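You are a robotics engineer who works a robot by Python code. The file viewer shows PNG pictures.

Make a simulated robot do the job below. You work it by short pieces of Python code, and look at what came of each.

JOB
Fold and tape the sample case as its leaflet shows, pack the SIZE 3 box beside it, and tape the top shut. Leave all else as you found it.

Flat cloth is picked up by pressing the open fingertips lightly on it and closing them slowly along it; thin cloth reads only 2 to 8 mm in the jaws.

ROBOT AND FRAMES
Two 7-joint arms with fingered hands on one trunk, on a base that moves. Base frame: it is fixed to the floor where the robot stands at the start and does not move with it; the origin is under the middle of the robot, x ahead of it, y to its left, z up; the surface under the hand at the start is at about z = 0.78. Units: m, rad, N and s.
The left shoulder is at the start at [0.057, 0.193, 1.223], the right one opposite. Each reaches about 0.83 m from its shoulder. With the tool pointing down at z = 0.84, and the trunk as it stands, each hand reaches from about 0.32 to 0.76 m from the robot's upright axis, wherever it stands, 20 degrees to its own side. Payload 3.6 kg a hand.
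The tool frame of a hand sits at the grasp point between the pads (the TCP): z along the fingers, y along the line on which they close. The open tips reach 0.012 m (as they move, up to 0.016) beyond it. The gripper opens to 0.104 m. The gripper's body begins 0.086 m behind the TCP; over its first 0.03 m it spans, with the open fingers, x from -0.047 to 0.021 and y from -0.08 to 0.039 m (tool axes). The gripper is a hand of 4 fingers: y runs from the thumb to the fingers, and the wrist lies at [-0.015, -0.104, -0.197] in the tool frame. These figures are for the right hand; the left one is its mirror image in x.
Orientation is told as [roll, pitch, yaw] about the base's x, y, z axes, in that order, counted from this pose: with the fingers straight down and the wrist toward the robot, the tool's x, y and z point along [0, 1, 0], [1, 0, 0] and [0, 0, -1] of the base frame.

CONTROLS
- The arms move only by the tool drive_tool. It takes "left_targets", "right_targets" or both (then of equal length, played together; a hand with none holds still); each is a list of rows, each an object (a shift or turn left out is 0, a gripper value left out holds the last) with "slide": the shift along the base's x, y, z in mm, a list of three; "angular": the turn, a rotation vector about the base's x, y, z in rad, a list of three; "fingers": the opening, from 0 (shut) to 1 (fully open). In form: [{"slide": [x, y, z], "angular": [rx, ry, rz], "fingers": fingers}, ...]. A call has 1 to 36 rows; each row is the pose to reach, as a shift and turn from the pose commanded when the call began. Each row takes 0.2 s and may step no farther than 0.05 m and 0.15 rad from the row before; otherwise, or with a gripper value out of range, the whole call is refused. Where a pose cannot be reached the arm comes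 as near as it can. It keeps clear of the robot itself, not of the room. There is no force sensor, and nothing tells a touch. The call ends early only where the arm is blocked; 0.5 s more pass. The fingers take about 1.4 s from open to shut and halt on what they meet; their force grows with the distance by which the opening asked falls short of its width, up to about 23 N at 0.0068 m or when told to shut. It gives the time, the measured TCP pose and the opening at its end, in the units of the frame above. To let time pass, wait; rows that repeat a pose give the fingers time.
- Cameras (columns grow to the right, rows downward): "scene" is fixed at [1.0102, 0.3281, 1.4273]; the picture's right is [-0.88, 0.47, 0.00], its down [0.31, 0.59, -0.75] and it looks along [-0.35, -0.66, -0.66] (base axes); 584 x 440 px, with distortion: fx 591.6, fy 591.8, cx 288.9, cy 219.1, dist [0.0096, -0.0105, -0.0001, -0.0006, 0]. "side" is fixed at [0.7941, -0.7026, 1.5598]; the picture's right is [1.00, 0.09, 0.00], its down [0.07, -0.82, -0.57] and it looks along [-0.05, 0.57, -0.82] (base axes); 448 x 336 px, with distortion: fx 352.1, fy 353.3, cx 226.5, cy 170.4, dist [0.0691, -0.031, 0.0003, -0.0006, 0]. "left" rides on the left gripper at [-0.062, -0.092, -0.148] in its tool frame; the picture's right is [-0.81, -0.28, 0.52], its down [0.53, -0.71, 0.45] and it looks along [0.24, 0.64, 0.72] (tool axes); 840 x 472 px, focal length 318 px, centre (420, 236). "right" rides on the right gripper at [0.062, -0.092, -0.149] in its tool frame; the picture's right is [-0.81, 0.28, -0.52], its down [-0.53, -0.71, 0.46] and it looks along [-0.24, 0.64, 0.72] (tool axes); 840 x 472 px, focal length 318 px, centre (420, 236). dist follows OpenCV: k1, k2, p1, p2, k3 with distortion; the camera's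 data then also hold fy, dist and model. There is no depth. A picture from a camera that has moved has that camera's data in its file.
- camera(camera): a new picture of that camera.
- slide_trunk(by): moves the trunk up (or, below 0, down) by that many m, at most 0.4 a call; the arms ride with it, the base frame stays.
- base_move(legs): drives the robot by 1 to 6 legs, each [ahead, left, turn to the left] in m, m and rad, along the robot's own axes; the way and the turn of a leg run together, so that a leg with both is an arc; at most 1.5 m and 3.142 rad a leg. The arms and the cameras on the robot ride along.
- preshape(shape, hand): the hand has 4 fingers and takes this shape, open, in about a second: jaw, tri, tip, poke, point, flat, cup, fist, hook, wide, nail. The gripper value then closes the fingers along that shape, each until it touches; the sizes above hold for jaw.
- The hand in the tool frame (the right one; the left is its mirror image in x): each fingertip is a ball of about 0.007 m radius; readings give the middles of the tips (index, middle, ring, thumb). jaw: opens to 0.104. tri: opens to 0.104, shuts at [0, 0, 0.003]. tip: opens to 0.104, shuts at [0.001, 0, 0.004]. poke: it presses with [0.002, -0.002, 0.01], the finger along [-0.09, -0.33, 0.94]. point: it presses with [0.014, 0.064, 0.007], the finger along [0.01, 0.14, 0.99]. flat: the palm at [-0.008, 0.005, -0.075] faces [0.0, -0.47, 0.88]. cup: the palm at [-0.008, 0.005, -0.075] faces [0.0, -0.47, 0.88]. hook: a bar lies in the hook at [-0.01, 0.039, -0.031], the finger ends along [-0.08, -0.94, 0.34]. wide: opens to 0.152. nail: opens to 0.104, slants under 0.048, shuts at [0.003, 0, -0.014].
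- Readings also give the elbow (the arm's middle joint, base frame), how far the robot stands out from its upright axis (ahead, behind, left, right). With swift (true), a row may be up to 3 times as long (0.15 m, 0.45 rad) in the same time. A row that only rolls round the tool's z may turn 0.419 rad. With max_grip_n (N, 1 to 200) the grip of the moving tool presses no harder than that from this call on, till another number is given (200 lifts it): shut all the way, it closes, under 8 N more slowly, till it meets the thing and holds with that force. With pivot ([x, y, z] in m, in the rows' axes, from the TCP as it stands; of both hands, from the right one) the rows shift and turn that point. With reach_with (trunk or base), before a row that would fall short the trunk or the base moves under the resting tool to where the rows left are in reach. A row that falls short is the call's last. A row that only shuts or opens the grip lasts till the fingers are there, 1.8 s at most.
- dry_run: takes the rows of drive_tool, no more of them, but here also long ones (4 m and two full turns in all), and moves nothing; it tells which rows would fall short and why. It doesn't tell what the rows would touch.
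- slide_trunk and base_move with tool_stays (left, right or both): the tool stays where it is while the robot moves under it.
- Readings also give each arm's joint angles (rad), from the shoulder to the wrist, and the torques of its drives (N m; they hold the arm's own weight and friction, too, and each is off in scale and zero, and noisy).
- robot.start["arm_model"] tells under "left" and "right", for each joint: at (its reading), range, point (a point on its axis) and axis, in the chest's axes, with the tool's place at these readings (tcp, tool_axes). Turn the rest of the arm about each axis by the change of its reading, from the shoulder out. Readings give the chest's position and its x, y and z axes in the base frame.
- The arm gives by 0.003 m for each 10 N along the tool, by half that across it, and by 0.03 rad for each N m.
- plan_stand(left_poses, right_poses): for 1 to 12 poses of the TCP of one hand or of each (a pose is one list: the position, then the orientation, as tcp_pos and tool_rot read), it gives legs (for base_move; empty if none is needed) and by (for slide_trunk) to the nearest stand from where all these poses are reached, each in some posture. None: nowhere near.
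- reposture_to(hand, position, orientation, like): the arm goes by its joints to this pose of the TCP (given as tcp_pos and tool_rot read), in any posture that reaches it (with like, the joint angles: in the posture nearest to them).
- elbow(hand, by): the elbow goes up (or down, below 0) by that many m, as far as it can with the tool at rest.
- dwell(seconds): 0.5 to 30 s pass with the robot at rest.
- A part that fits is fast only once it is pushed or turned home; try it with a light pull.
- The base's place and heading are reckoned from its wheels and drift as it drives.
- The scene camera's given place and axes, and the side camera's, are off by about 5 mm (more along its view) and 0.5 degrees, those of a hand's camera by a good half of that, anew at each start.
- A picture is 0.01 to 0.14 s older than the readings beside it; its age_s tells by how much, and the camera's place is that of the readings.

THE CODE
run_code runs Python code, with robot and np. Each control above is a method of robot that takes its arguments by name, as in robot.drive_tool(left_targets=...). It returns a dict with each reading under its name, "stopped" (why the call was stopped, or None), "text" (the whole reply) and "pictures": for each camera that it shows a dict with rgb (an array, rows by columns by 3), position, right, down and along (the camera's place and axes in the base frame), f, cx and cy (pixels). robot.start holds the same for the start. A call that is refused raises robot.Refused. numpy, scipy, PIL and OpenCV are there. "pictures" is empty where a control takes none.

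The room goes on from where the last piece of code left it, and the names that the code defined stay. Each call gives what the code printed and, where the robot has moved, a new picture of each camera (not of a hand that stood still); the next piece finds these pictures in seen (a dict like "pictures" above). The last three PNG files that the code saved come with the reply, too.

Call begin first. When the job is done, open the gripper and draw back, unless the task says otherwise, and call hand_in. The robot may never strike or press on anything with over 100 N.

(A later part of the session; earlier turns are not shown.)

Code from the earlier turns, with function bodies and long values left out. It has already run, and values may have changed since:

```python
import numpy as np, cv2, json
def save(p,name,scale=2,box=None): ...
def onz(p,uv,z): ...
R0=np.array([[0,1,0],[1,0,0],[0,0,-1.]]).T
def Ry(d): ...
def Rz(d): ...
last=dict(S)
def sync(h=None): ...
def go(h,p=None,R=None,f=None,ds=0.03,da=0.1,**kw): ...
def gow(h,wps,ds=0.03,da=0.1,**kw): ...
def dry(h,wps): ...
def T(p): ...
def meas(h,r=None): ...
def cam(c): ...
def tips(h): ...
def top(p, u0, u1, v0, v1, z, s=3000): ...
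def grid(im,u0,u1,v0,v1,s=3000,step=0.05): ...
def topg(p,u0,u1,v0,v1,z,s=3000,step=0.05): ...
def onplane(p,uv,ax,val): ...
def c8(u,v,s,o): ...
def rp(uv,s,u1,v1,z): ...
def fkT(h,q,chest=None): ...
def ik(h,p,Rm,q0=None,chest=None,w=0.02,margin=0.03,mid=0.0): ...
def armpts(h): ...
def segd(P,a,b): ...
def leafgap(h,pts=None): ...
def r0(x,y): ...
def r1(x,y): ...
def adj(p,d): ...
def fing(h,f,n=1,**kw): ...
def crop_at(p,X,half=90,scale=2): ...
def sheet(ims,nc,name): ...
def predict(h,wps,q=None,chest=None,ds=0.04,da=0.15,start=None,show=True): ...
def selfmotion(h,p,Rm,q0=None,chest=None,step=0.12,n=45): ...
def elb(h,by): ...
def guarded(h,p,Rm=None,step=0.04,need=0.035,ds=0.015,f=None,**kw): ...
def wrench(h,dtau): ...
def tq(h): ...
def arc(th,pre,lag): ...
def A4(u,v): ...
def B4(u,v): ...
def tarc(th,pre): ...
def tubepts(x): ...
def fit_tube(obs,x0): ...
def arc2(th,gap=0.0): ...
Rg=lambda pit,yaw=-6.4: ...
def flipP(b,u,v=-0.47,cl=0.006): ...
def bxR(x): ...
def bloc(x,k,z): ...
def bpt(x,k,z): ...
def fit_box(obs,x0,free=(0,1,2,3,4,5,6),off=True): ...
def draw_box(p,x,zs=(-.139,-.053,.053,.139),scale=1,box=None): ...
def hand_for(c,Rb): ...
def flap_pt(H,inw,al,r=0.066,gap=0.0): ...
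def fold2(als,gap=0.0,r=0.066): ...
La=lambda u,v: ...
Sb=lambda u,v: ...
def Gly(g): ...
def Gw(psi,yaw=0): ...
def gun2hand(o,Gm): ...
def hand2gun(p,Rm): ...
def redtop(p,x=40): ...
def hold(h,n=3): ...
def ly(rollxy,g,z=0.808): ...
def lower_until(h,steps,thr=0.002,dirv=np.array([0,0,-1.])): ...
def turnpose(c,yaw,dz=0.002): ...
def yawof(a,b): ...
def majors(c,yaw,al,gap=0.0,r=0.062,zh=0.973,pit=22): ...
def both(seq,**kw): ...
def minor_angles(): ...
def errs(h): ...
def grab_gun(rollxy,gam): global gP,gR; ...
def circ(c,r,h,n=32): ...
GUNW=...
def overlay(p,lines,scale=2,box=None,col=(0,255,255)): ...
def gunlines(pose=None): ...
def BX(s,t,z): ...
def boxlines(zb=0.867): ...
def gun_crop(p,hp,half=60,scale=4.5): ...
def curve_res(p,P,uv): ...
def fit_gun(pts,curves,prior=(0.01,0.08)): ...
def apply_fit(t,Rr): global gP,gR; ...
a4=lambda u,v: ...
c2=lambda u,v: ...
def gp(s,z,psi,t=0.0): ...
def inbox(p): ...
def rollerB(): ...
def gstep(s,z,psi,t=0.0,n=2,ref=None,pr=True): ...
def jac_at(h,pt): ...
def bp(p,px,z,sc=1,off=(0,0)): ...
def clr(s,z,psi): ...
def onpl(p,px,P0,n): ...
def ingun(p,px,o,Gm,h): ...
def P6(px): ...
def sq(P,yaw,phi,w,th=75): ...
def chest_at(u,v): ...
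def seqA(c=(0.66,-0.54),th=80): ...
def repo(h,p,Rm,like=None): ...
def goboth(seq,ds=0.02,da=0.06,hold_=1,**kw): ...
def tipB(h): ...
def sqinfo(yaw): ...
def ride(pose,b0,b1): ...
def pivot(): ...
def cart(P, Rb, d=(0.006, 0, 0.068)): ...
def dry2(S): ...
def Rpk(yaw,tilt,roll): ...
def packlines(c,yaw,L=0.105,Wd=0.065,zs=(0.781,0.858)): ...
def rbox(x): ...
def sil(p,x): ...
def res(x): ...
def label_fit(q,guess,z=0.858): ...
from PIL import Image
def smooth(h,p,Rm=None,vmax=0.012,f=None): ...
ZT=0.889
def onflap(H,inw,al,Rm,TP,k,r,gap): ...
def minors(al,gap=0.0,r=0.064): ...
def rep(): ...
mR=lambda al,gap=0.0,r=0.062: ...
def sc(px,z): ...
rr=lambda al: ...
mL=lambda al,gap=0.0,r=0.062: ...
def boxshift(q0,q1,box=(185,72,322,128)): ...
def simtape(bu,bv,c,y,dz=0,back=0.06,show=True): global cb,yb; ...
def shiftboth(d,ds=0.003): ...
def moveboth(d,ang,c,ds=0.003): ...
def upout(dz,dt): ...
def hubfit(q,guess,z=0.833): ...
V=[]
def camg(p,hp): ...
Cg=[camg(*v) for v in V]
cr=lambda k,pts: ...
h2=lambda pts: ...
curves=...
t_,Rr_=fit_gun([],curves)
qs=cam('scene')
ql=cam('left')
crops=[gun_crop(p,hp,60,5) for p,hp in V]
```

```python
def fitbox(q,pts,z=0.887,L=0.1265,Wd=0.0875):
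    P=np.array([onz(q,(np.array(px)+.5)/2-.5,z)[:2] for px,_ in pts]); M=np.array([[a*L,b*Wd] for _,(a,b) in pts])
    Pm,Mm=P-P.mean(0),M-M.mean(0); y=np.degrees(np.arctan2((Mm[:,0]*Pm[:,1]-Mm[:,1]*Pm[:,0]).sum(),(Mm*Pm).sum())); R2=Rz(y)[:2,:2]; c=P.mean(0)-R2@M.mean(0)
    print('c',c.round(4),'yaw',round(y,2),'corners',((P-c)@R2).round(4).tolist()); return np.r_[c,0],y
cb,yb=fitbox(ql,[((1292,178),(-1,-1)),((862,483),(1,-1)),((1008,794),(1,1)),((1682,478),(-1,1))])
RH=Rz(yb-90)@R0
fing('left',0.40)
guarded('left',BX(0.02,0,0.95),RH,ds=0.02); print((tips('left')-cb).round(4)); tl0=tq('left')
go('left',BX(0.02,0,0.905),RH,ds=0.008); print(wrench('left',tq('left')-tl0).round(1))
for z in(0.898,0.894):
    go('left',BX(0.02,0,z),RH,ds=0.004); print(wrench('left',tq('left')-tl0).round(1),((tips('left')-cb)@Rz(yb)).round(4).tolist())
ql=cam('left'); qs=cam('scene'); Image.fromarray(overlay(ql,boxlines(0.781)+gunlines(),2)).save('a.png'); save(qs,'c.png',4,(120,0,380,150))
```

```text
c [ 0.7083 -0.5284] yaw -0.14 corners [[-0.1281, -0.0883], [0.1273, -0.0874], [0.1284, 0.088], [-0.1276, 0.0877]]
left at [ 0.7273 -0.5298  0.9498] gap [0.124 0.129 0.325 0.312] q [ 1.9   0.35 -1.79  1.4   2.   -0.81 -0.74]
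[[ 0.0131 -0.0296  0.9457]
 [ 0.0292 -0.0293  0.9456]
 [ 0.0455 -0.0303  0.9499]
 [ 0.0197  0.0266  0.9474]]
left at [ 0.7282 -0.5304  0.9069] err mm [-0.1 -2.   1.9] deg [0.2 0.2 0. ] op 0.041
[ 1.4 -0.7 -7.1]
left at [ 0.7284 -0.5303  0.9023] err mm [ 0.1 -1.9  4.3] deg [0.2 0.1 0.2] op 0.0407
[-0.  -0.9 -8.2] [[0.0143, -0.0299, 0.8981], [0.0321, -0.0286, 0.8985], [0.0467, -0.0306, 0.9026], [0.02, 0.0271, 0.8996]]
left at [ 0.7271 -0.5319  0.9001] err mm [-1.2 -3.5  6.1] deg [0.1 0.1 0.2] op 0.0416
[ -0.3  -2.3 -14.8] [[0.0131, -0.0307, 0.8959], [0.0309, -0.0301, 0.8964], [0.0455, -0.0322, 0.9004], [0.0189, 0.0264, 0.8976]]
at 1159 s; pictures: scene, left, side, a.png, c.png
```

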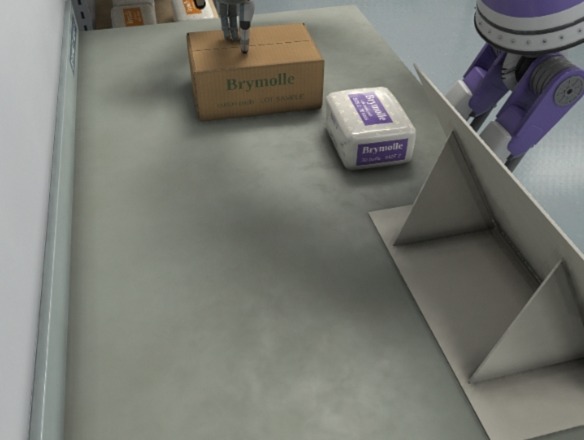

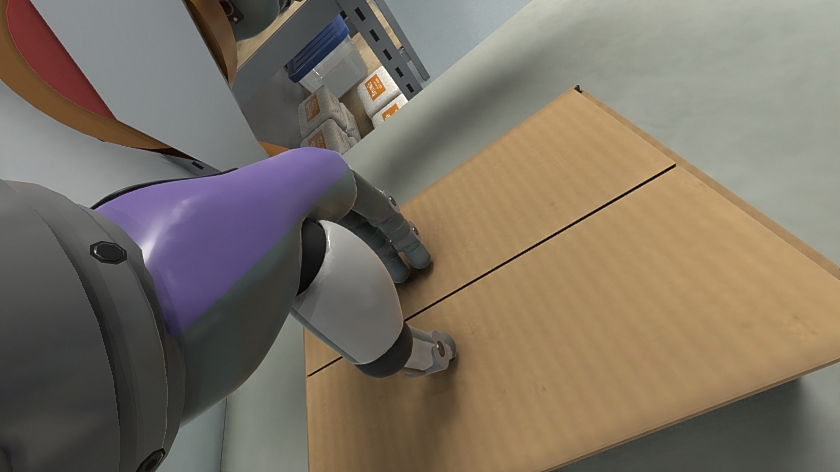

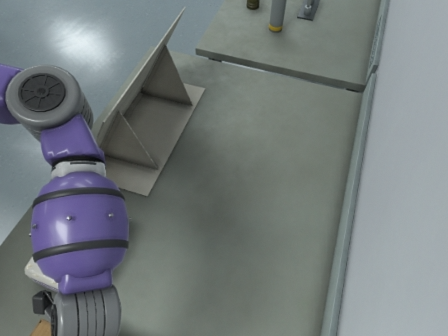

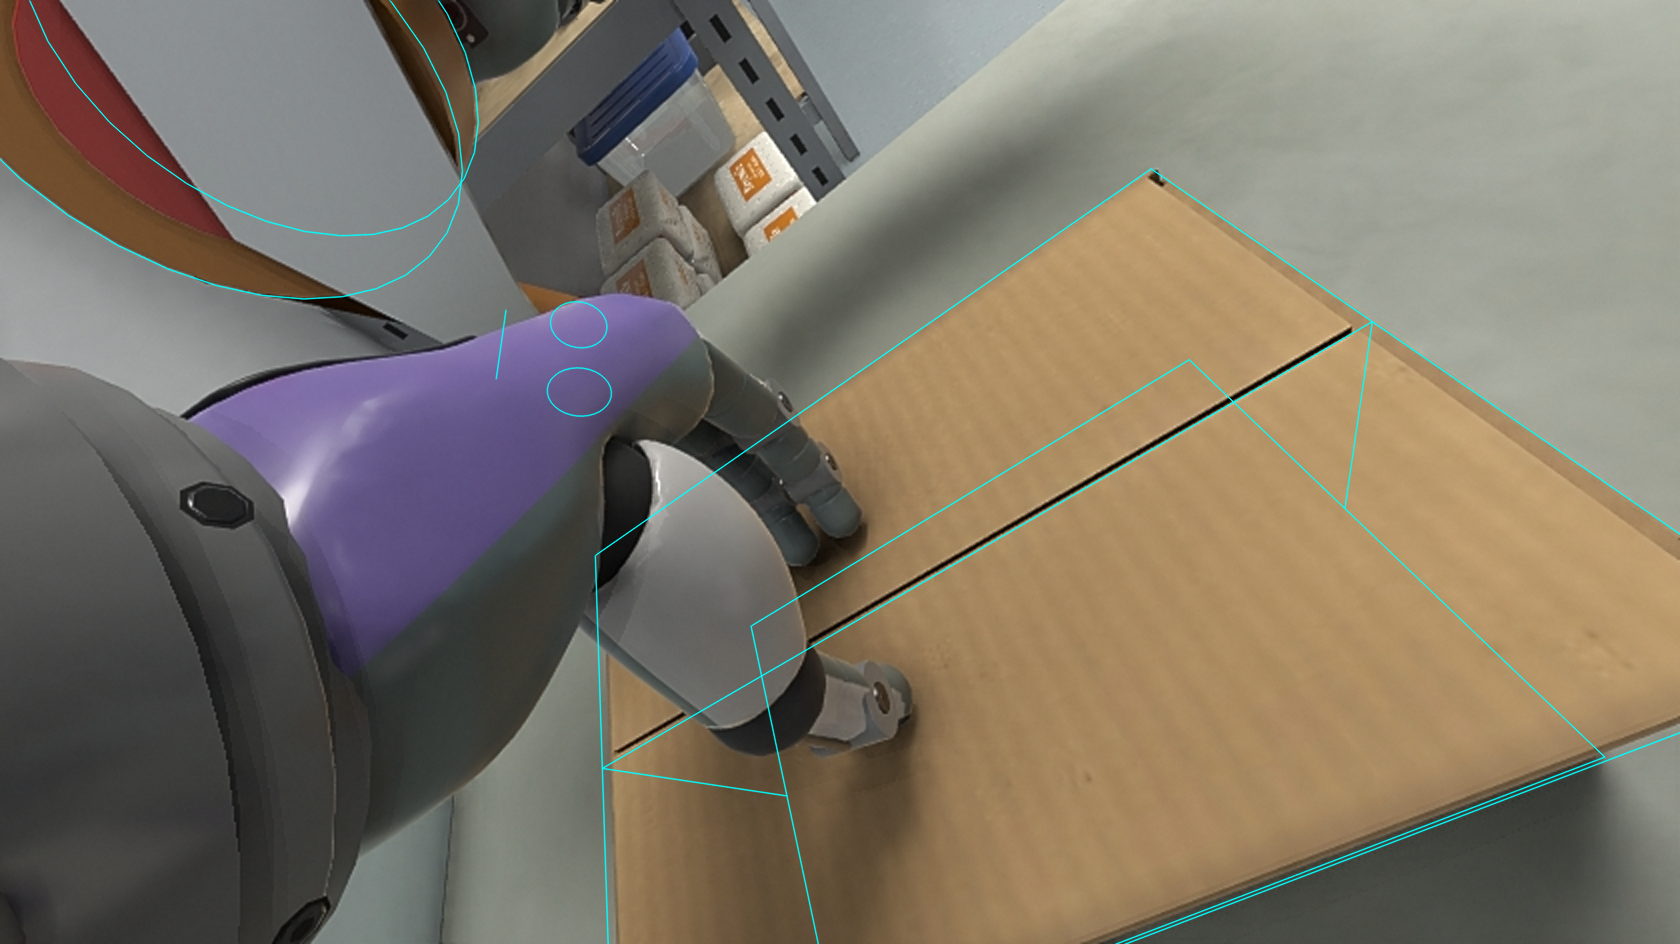

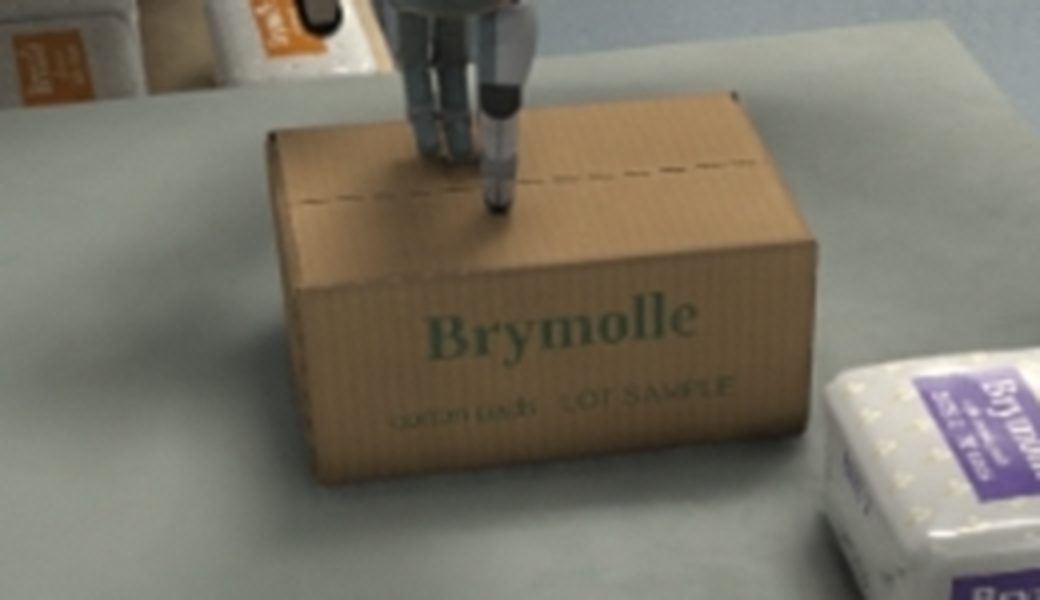

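```python
A,B=[onz(ql,(np.array(px)+.5)/2-.5,0.889) for px in[(1350,329),(617,751)]]; print(inbox(A).round(4),inbox(B).round(4))
cb=cb+[0,-0.0012,0]; yb=-0.4
wp=[gp(0.168,0.93,12,-0.13),gp(0.16,0.90,10,0),gp(0.152,ZT-0.054,10)]
predict('right',wp); dry('right',wp)
gow('right',wp,ds=0.015,da=0.06); hold('right',2); print(rollerB().round(4),np.round(last['right_joint angles'],2))
qs=cam('scene'); qr=cam('right'); ql=cam('left')
Image.fromarray(overlay(qs,gunlines()+boxlines(0.781),5,(120,0,340,140))).save('a.png'); Image.fromarray(overlay(qr,gunlines()+boxlines(0.781),2)).save('b.png'); Image.fromarray(overlay(ql,gunlines()+boxlines(0.781),2)).save('c.png')
```

```text
[-0.1237 -0.0011  0.889 ] [ 0.1208 -0.0027  0.889 ]
right [ 0.9082 -0.6571  1.0505] err 0.000 q [ 1.7   0.67 -1.85  0.74  0.38  0.86  2.94] el [ 0.53 -0.84  1.17] wr [ 0.8  -0.85  1.06] leaf [0.578 0.668 0.567 0.704]
right [ 0.9053 -0.527   1.0193] err 0.000 q [ 1.64  0.55 -1.76  0.95  0.45  0.53  2.81] el [ 0.54 -0.8   1.15] wr [ 0.79 -0.72  1.03] leaf [0.576 0.585 0.488 0.593]
right [ 0.8973 -0.527   0.9543] err 0.000 q [ 1.5   0.45 -1.73  0.74  0.45  0.65  2.73] el [ 0.54 -0.77  1.11] wr [ 0.79 -0.72  0.97] leaf [0.566 0.576 0.488 0.587]
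every row is in reach
right at [ 0.8961 -0.5274  0.9541] err mm [-1.2 -0.4 -0.2] deg [ 0.3 -0.2 -0.1] op 0.1014
[0.151  0.0017 0.8352] [ 1.5   0.46 -1.74  0.75  0.48  0.65  2.71]
at 1166 s; pictures: scene, right, left, side, a.png, b.png, c.png
```

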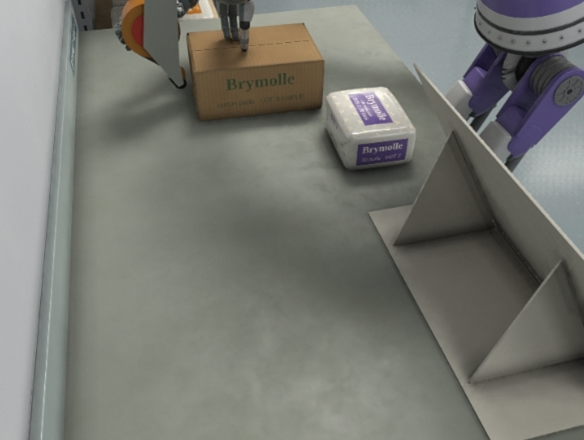

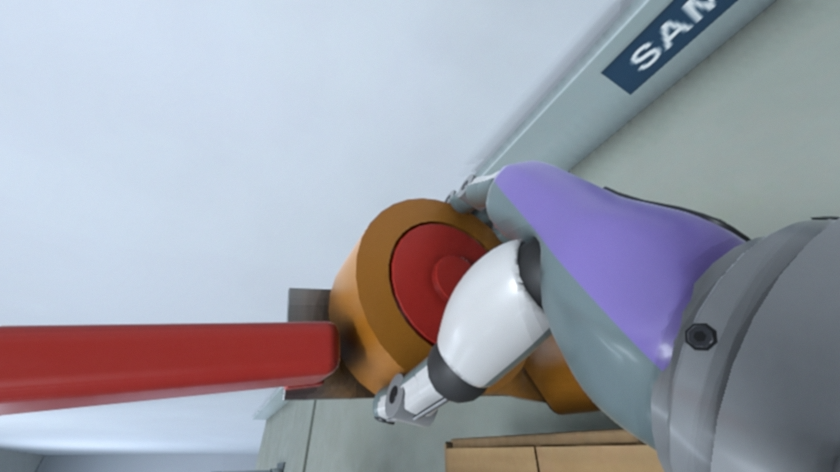

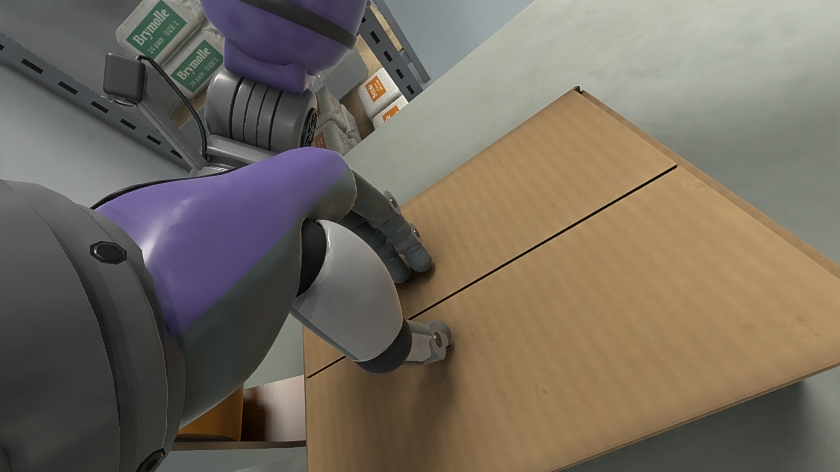

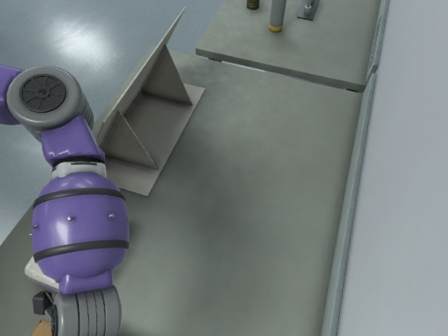

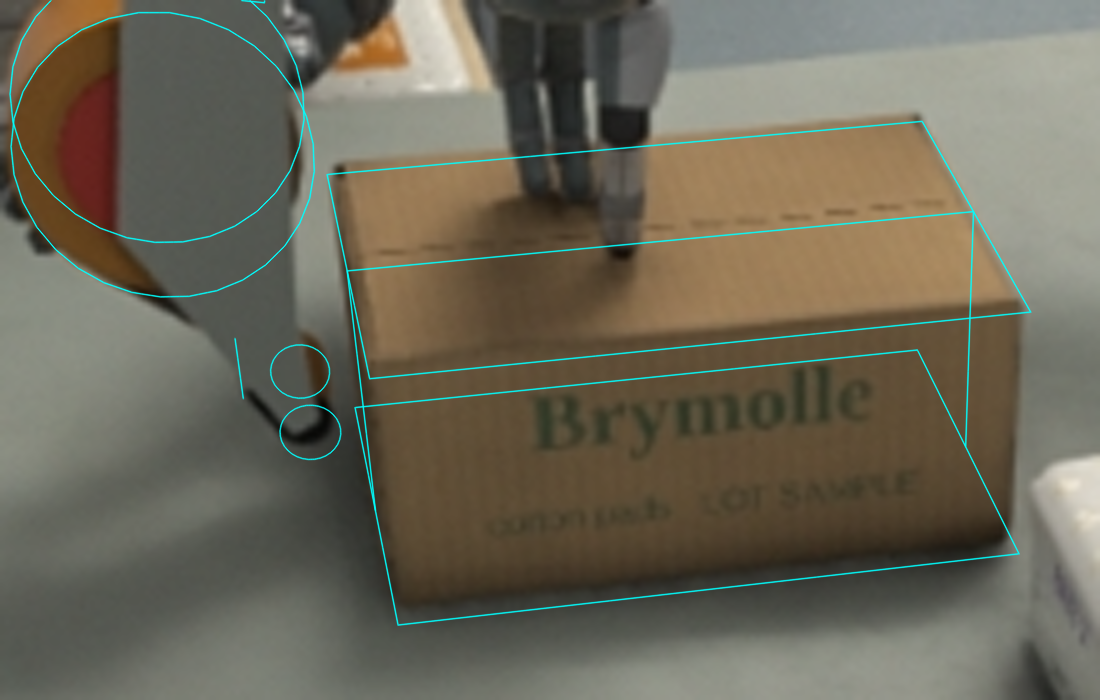

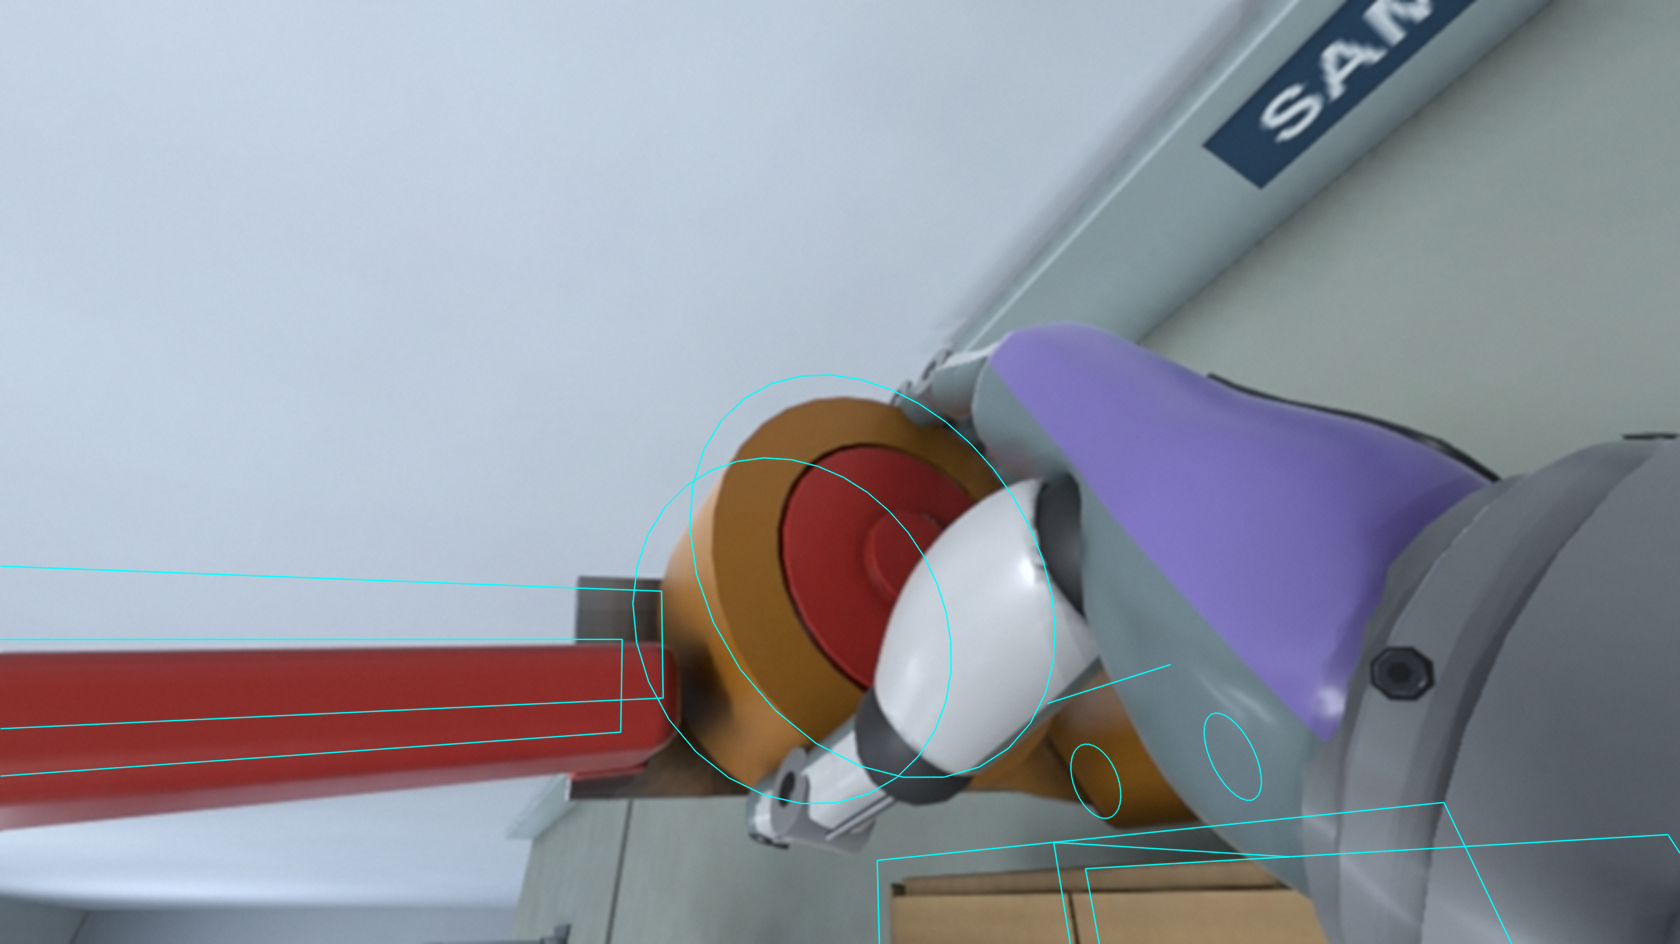

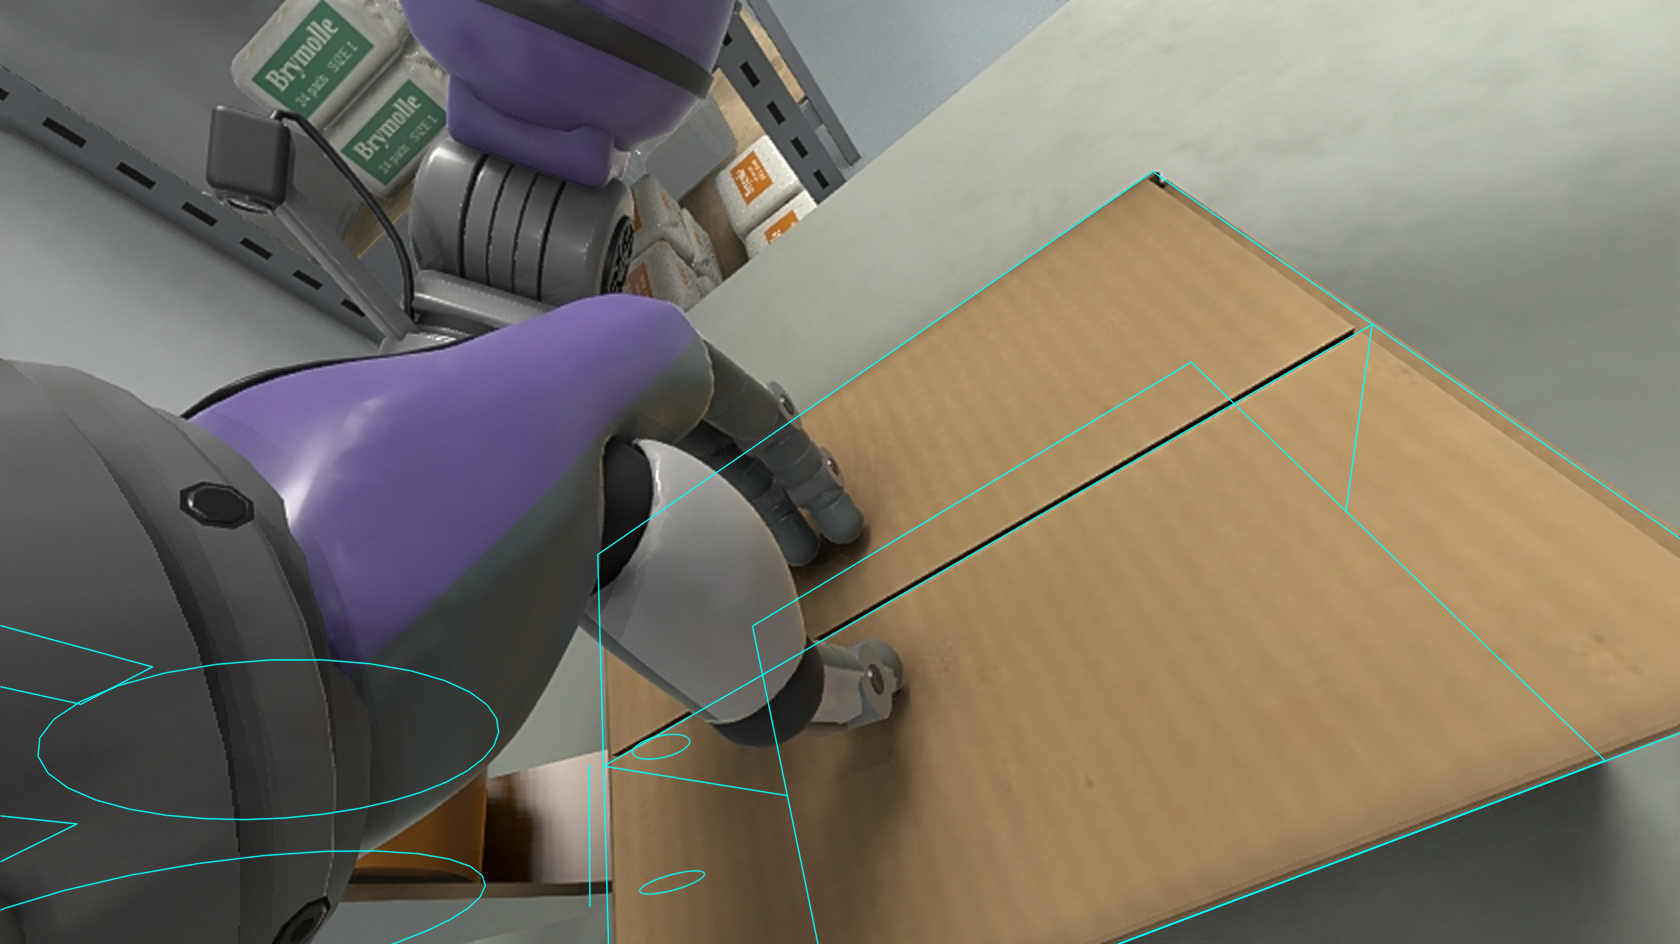

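```python
print(last['left_opening'],((tips('left')-cb)@Rz(yb)).round(4).tolist())
ref=tq('right'); qs0=cam('scene'); ims=[]
def crop_far(): return cv2.resize(cam('scene')['rgb'][10:110,140:240],None,fx=4,fy=4,interpolation=cv2.INTER_CUBIC)
def gs(s,z,psi,t=0.0,n=2):
    gstep(s,z,psi,t,n,ref,pr=False); b=rollerB()
    print(f's{s:.4f} z{z:.3f} psi{psi:.0f} err',((b-[s,t,z])*1000).round(1),'F',wrench('right',tq('right')-ref).round(1),'op',last['right_opening'],last['left_opening'])
for s in(0.143,0.139,0.135,0.132):
    gs(s,ZT-0.054,10); ims.append(crop_far())
sheet(ims,4,'a.png'); print(boxshift(qs0,cam('scene')))
ql=cam('left'); qr=cam('right'); save(ql,'b.png',2); save(qr,'c.png',3,(380,280,840,472))
```

```text
0.0378 [[0.0132, -0.0278, 0.8964], [0.0306, -0.0284, 0.8977], [0.0459, -0.0315, 0.9009], [0.0185, 0.0195, 0.8979]]
s0.1430 z0.835 psi10 err [-1.1  2.1  0.5] F [-1.2 -0.7  0.4] op 0.1014 0.0378
s0.1390 z0.835 psi10 err [-1.   2.3  2. ] F [-5.3 -2.7  1.5] op 0.1014 0.0378
s0.1350 z0.835 psi10 err [1.1 1.4 1.4] F [-6.5 -2.   1. ] op 0.1013 0.0378
s0.1320 z0.835 psi10 err [2.2 1.1 1.1] F [-8.4 -1.6  0.6] op 0.1013 0.0378
[[0.0, 0.0, 0.99], [0.0, 0.0, 1.0]]
at 1168 s; pictures: scene, right, side, a.png, b.png, c.png
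```

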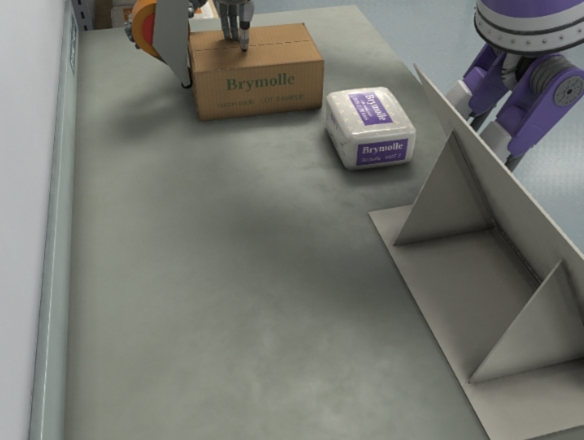

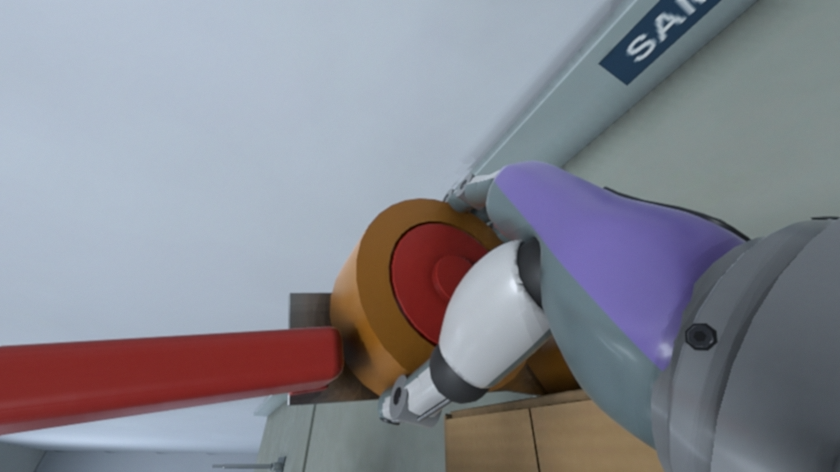

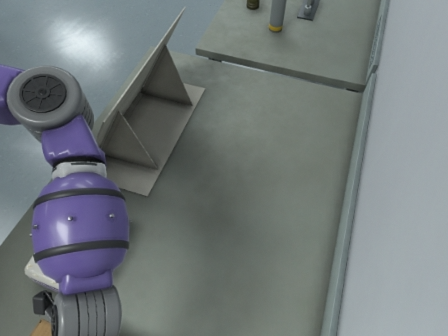

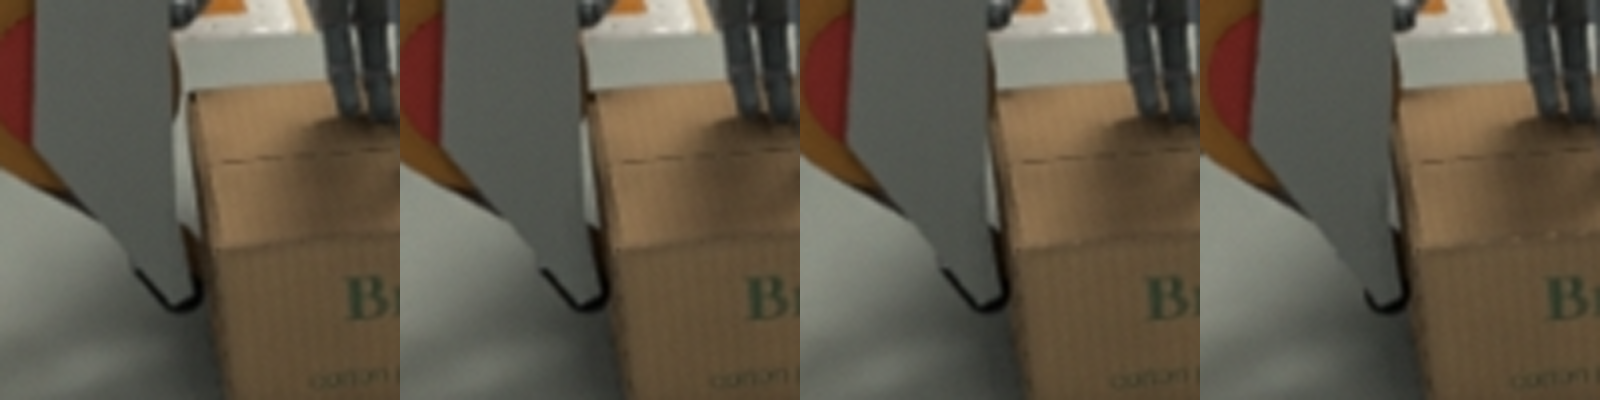

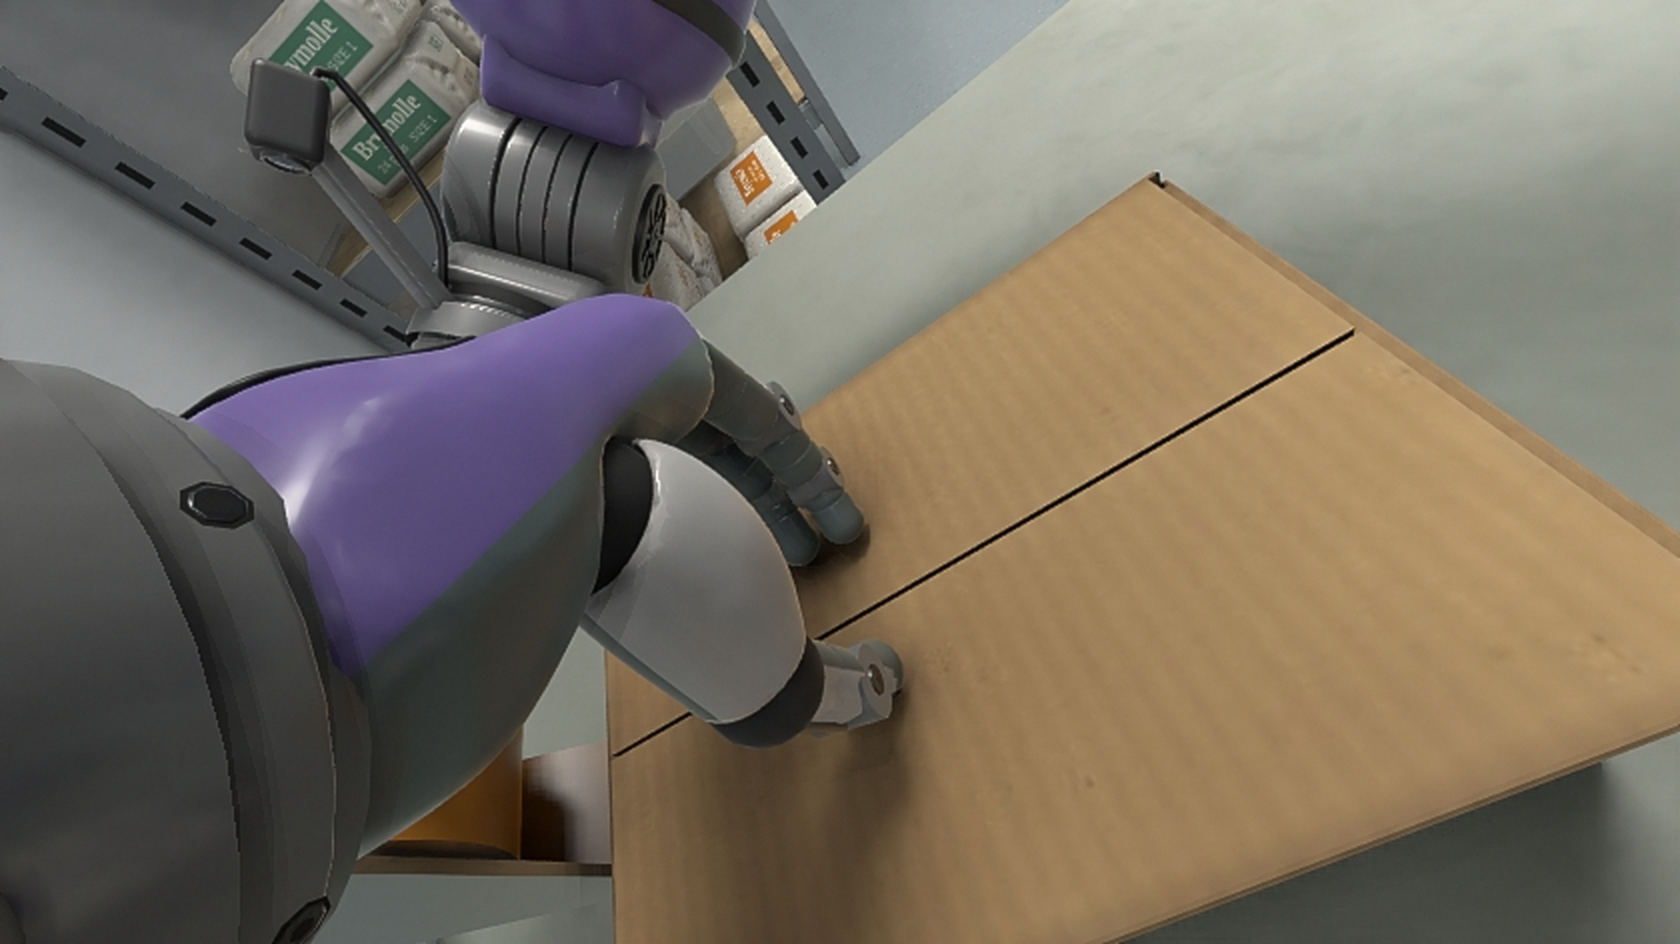

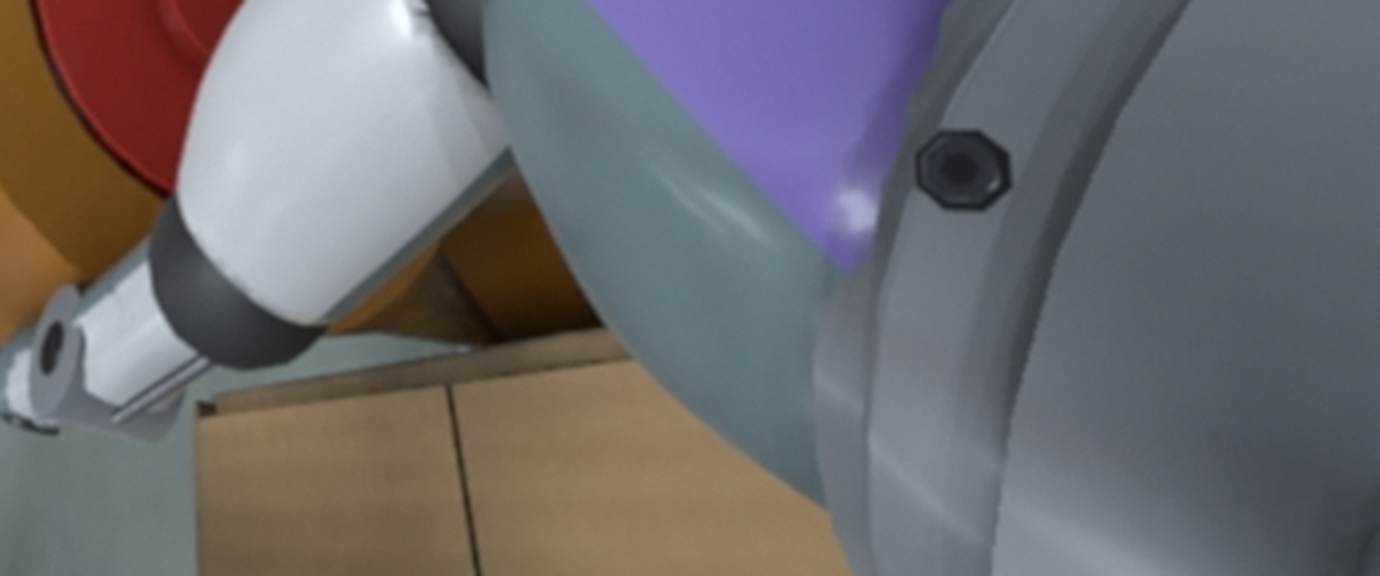

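```python
ims=[]
for z in(0.845,0.858,0.872,0.884):
    gs(0.1325,z,10,n=1); ims.append(crop_far())
sheet(ims,4,'a.png'); print(boxshift(qs0,cam('scene')))
ql=cam('left'); qr=cam('right'); Image.fromarray(overlay(ql,gunlines(),2)).save('b.png'); save(qr,'c.png',2)
```

```text
s0.1325 z0.845 psi10 err [ 2.  0. -0.] F [-10.6  -2.3   2.1] op 0.1012 0.0383
s0.1325 z0.858 psi10 err [ 3.8  0.2 -0.7] F [-9.9 -1.   1.4] op 0.1011 0.0383
s0.1325 z0.872 psi10 err [ 3.8  0.2 -1.1] F [-12.8  -2.8   2.5] op 0.101 0.0383
s0.1325 z0.884 psi10 err [ 3.5 -0.2 -0.8] F [-12.1  -2.8   3.3] op 0.1011 0.0383
[[0.0, 0.0, 0.99], [0.0, 0.0, 1.0]]
at 1172 s; pictures: scene, right, side, a.png, b.png, c.png
```

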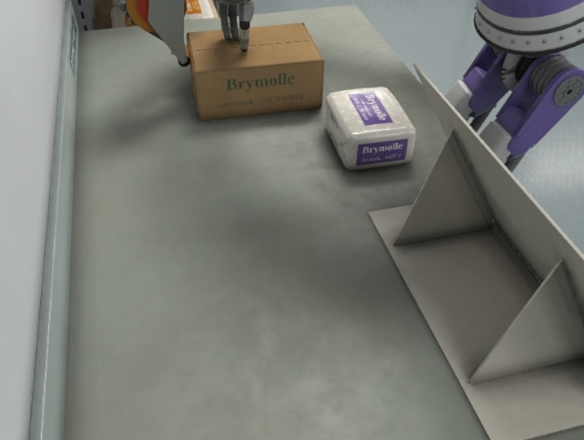

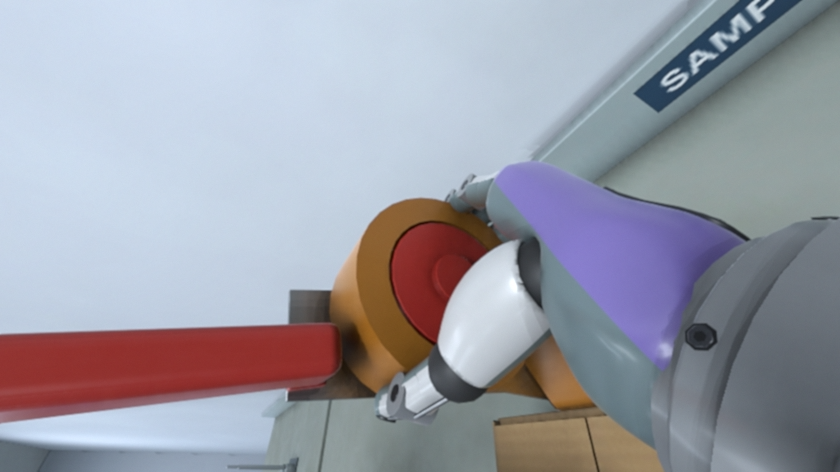

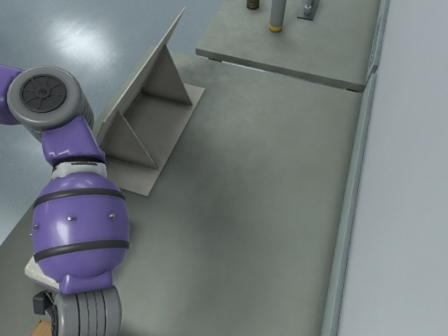

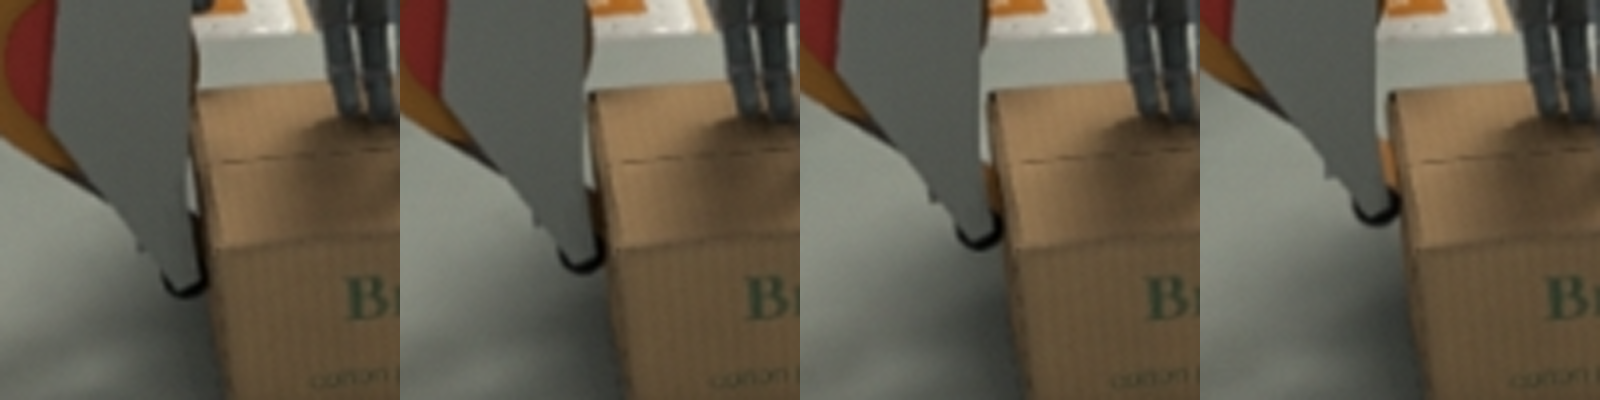

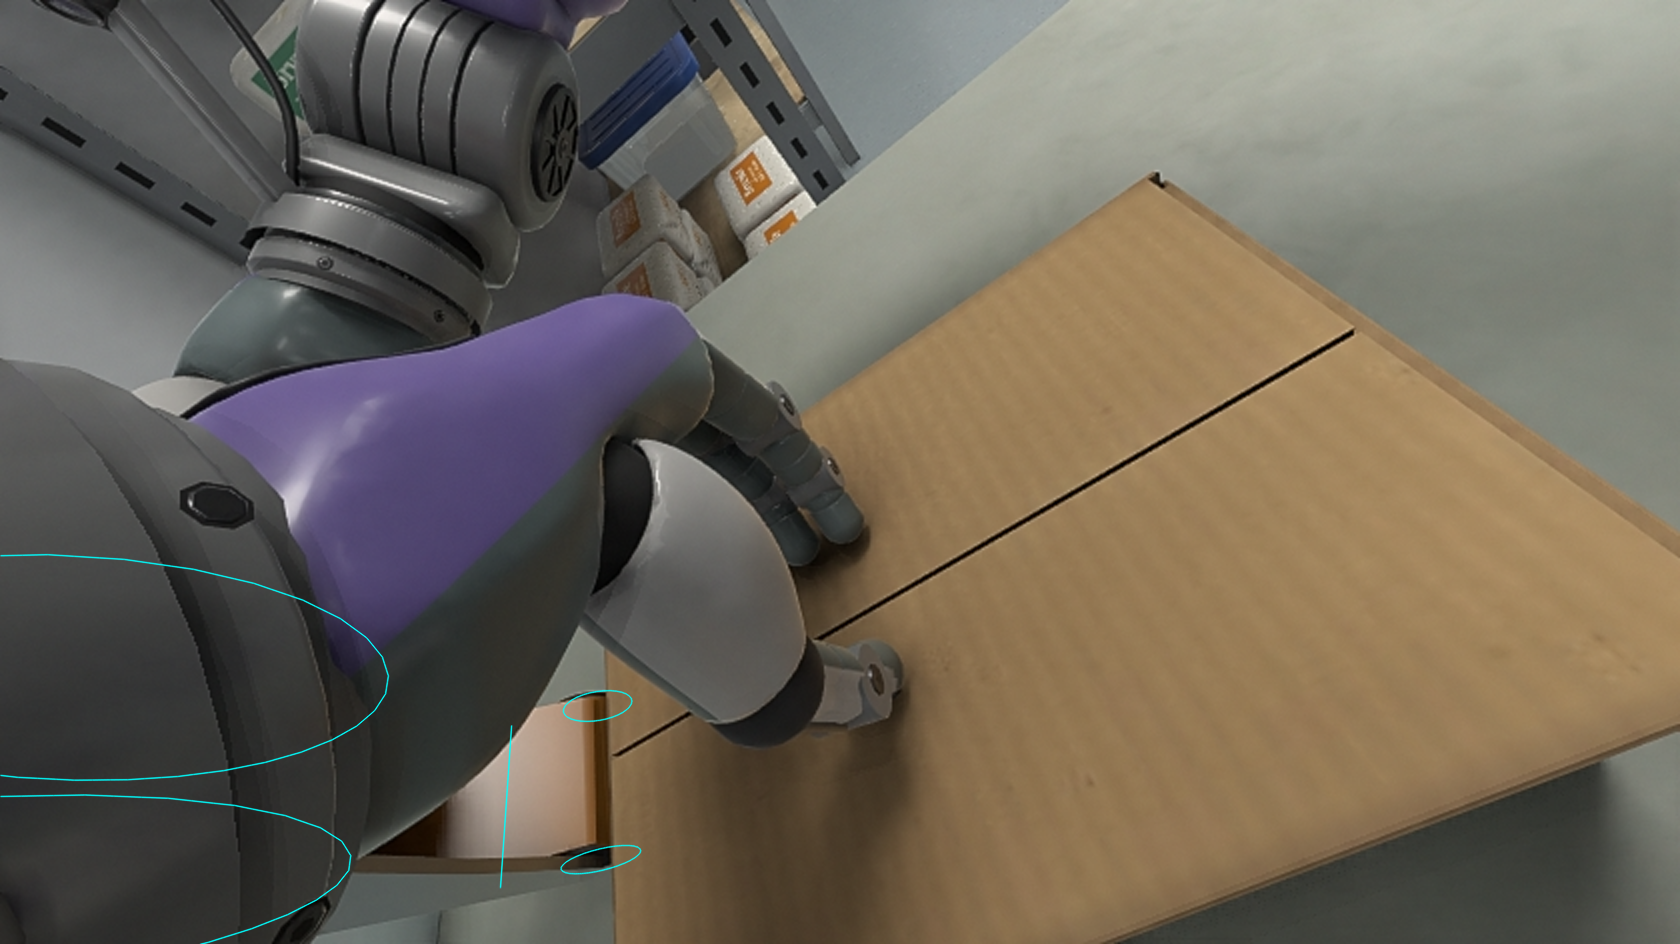

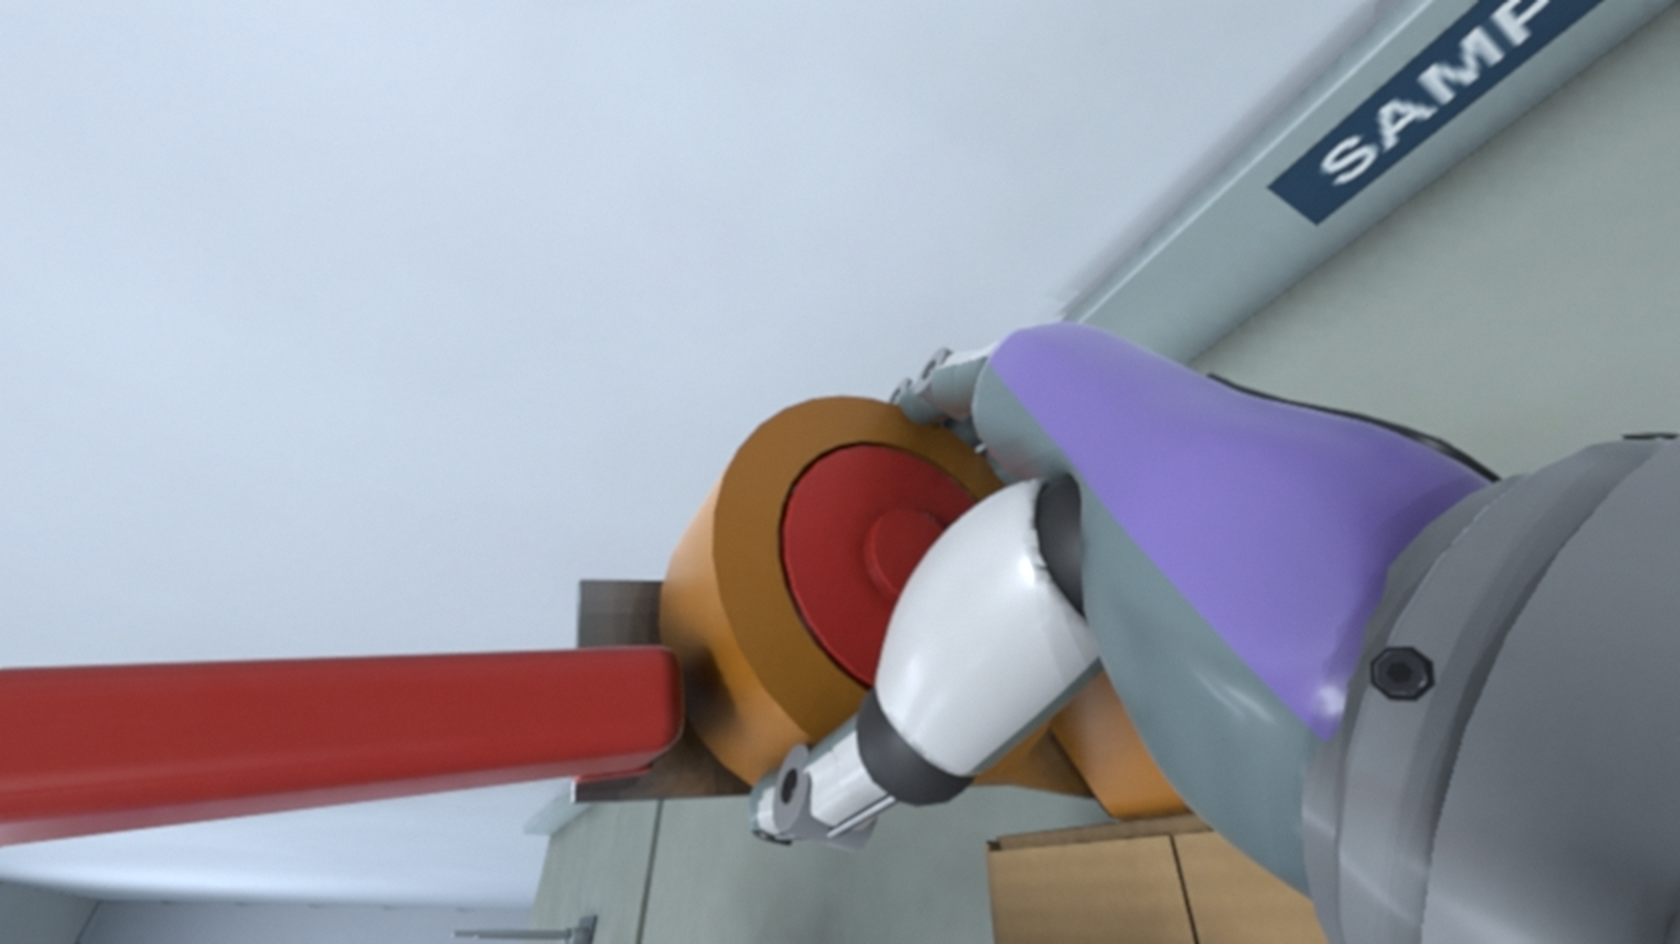

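```python
ims=[]
for s,z in[(0.1315,ZT+0.001),(0.129,ZT+0.005),(0.125,ZT+0.007),(0.118,ZT+0.007),(0.104,ZT+0.007)]:
    gs(s,z,10,n=2); ims.append(crop_far())
sheet(ims[1:],4,'a.png'); print(boxshift(qs0,cam('scene')))
ql=cam('left'); qr=cam('right'); Image.fromarray(overlay(ql,gunlines(),2)).save('b.png'); save(qr,'c.png',2)
```

```text
s0.1315 z0.890 psi10 err [1.6 1.7 3. ] F [-9.1 -2.8 -2. ] op 0.1009 0.0383
s0.1290 z0.894 psi10 err [1.1 0.9 0.8] F [-6.7 -2.4 -0.2] op 0.1001 0.0383
s0.1250 z0.896 psi10 err [1.9 2.4 0.6] F [-8.8 -3.  -0.8] op 0.1014 0.0383
s0.1180 z0.896 psi10 err [-1.   1.1  1.2] F [-6.8 -4.  -1.7] op 0.1014 0.0383
s0.1040 z0.896 psi10 err [-1.6  1.7  3.2] F [-7.3 -4.4 -5.2] op 0.1006 0.0383
[[0.0, 0.0, 0.99], [0.0, 0.0, 1.0]]
at 1177 s; pictures: scene, right, side, a.png, b.png, c.png
```

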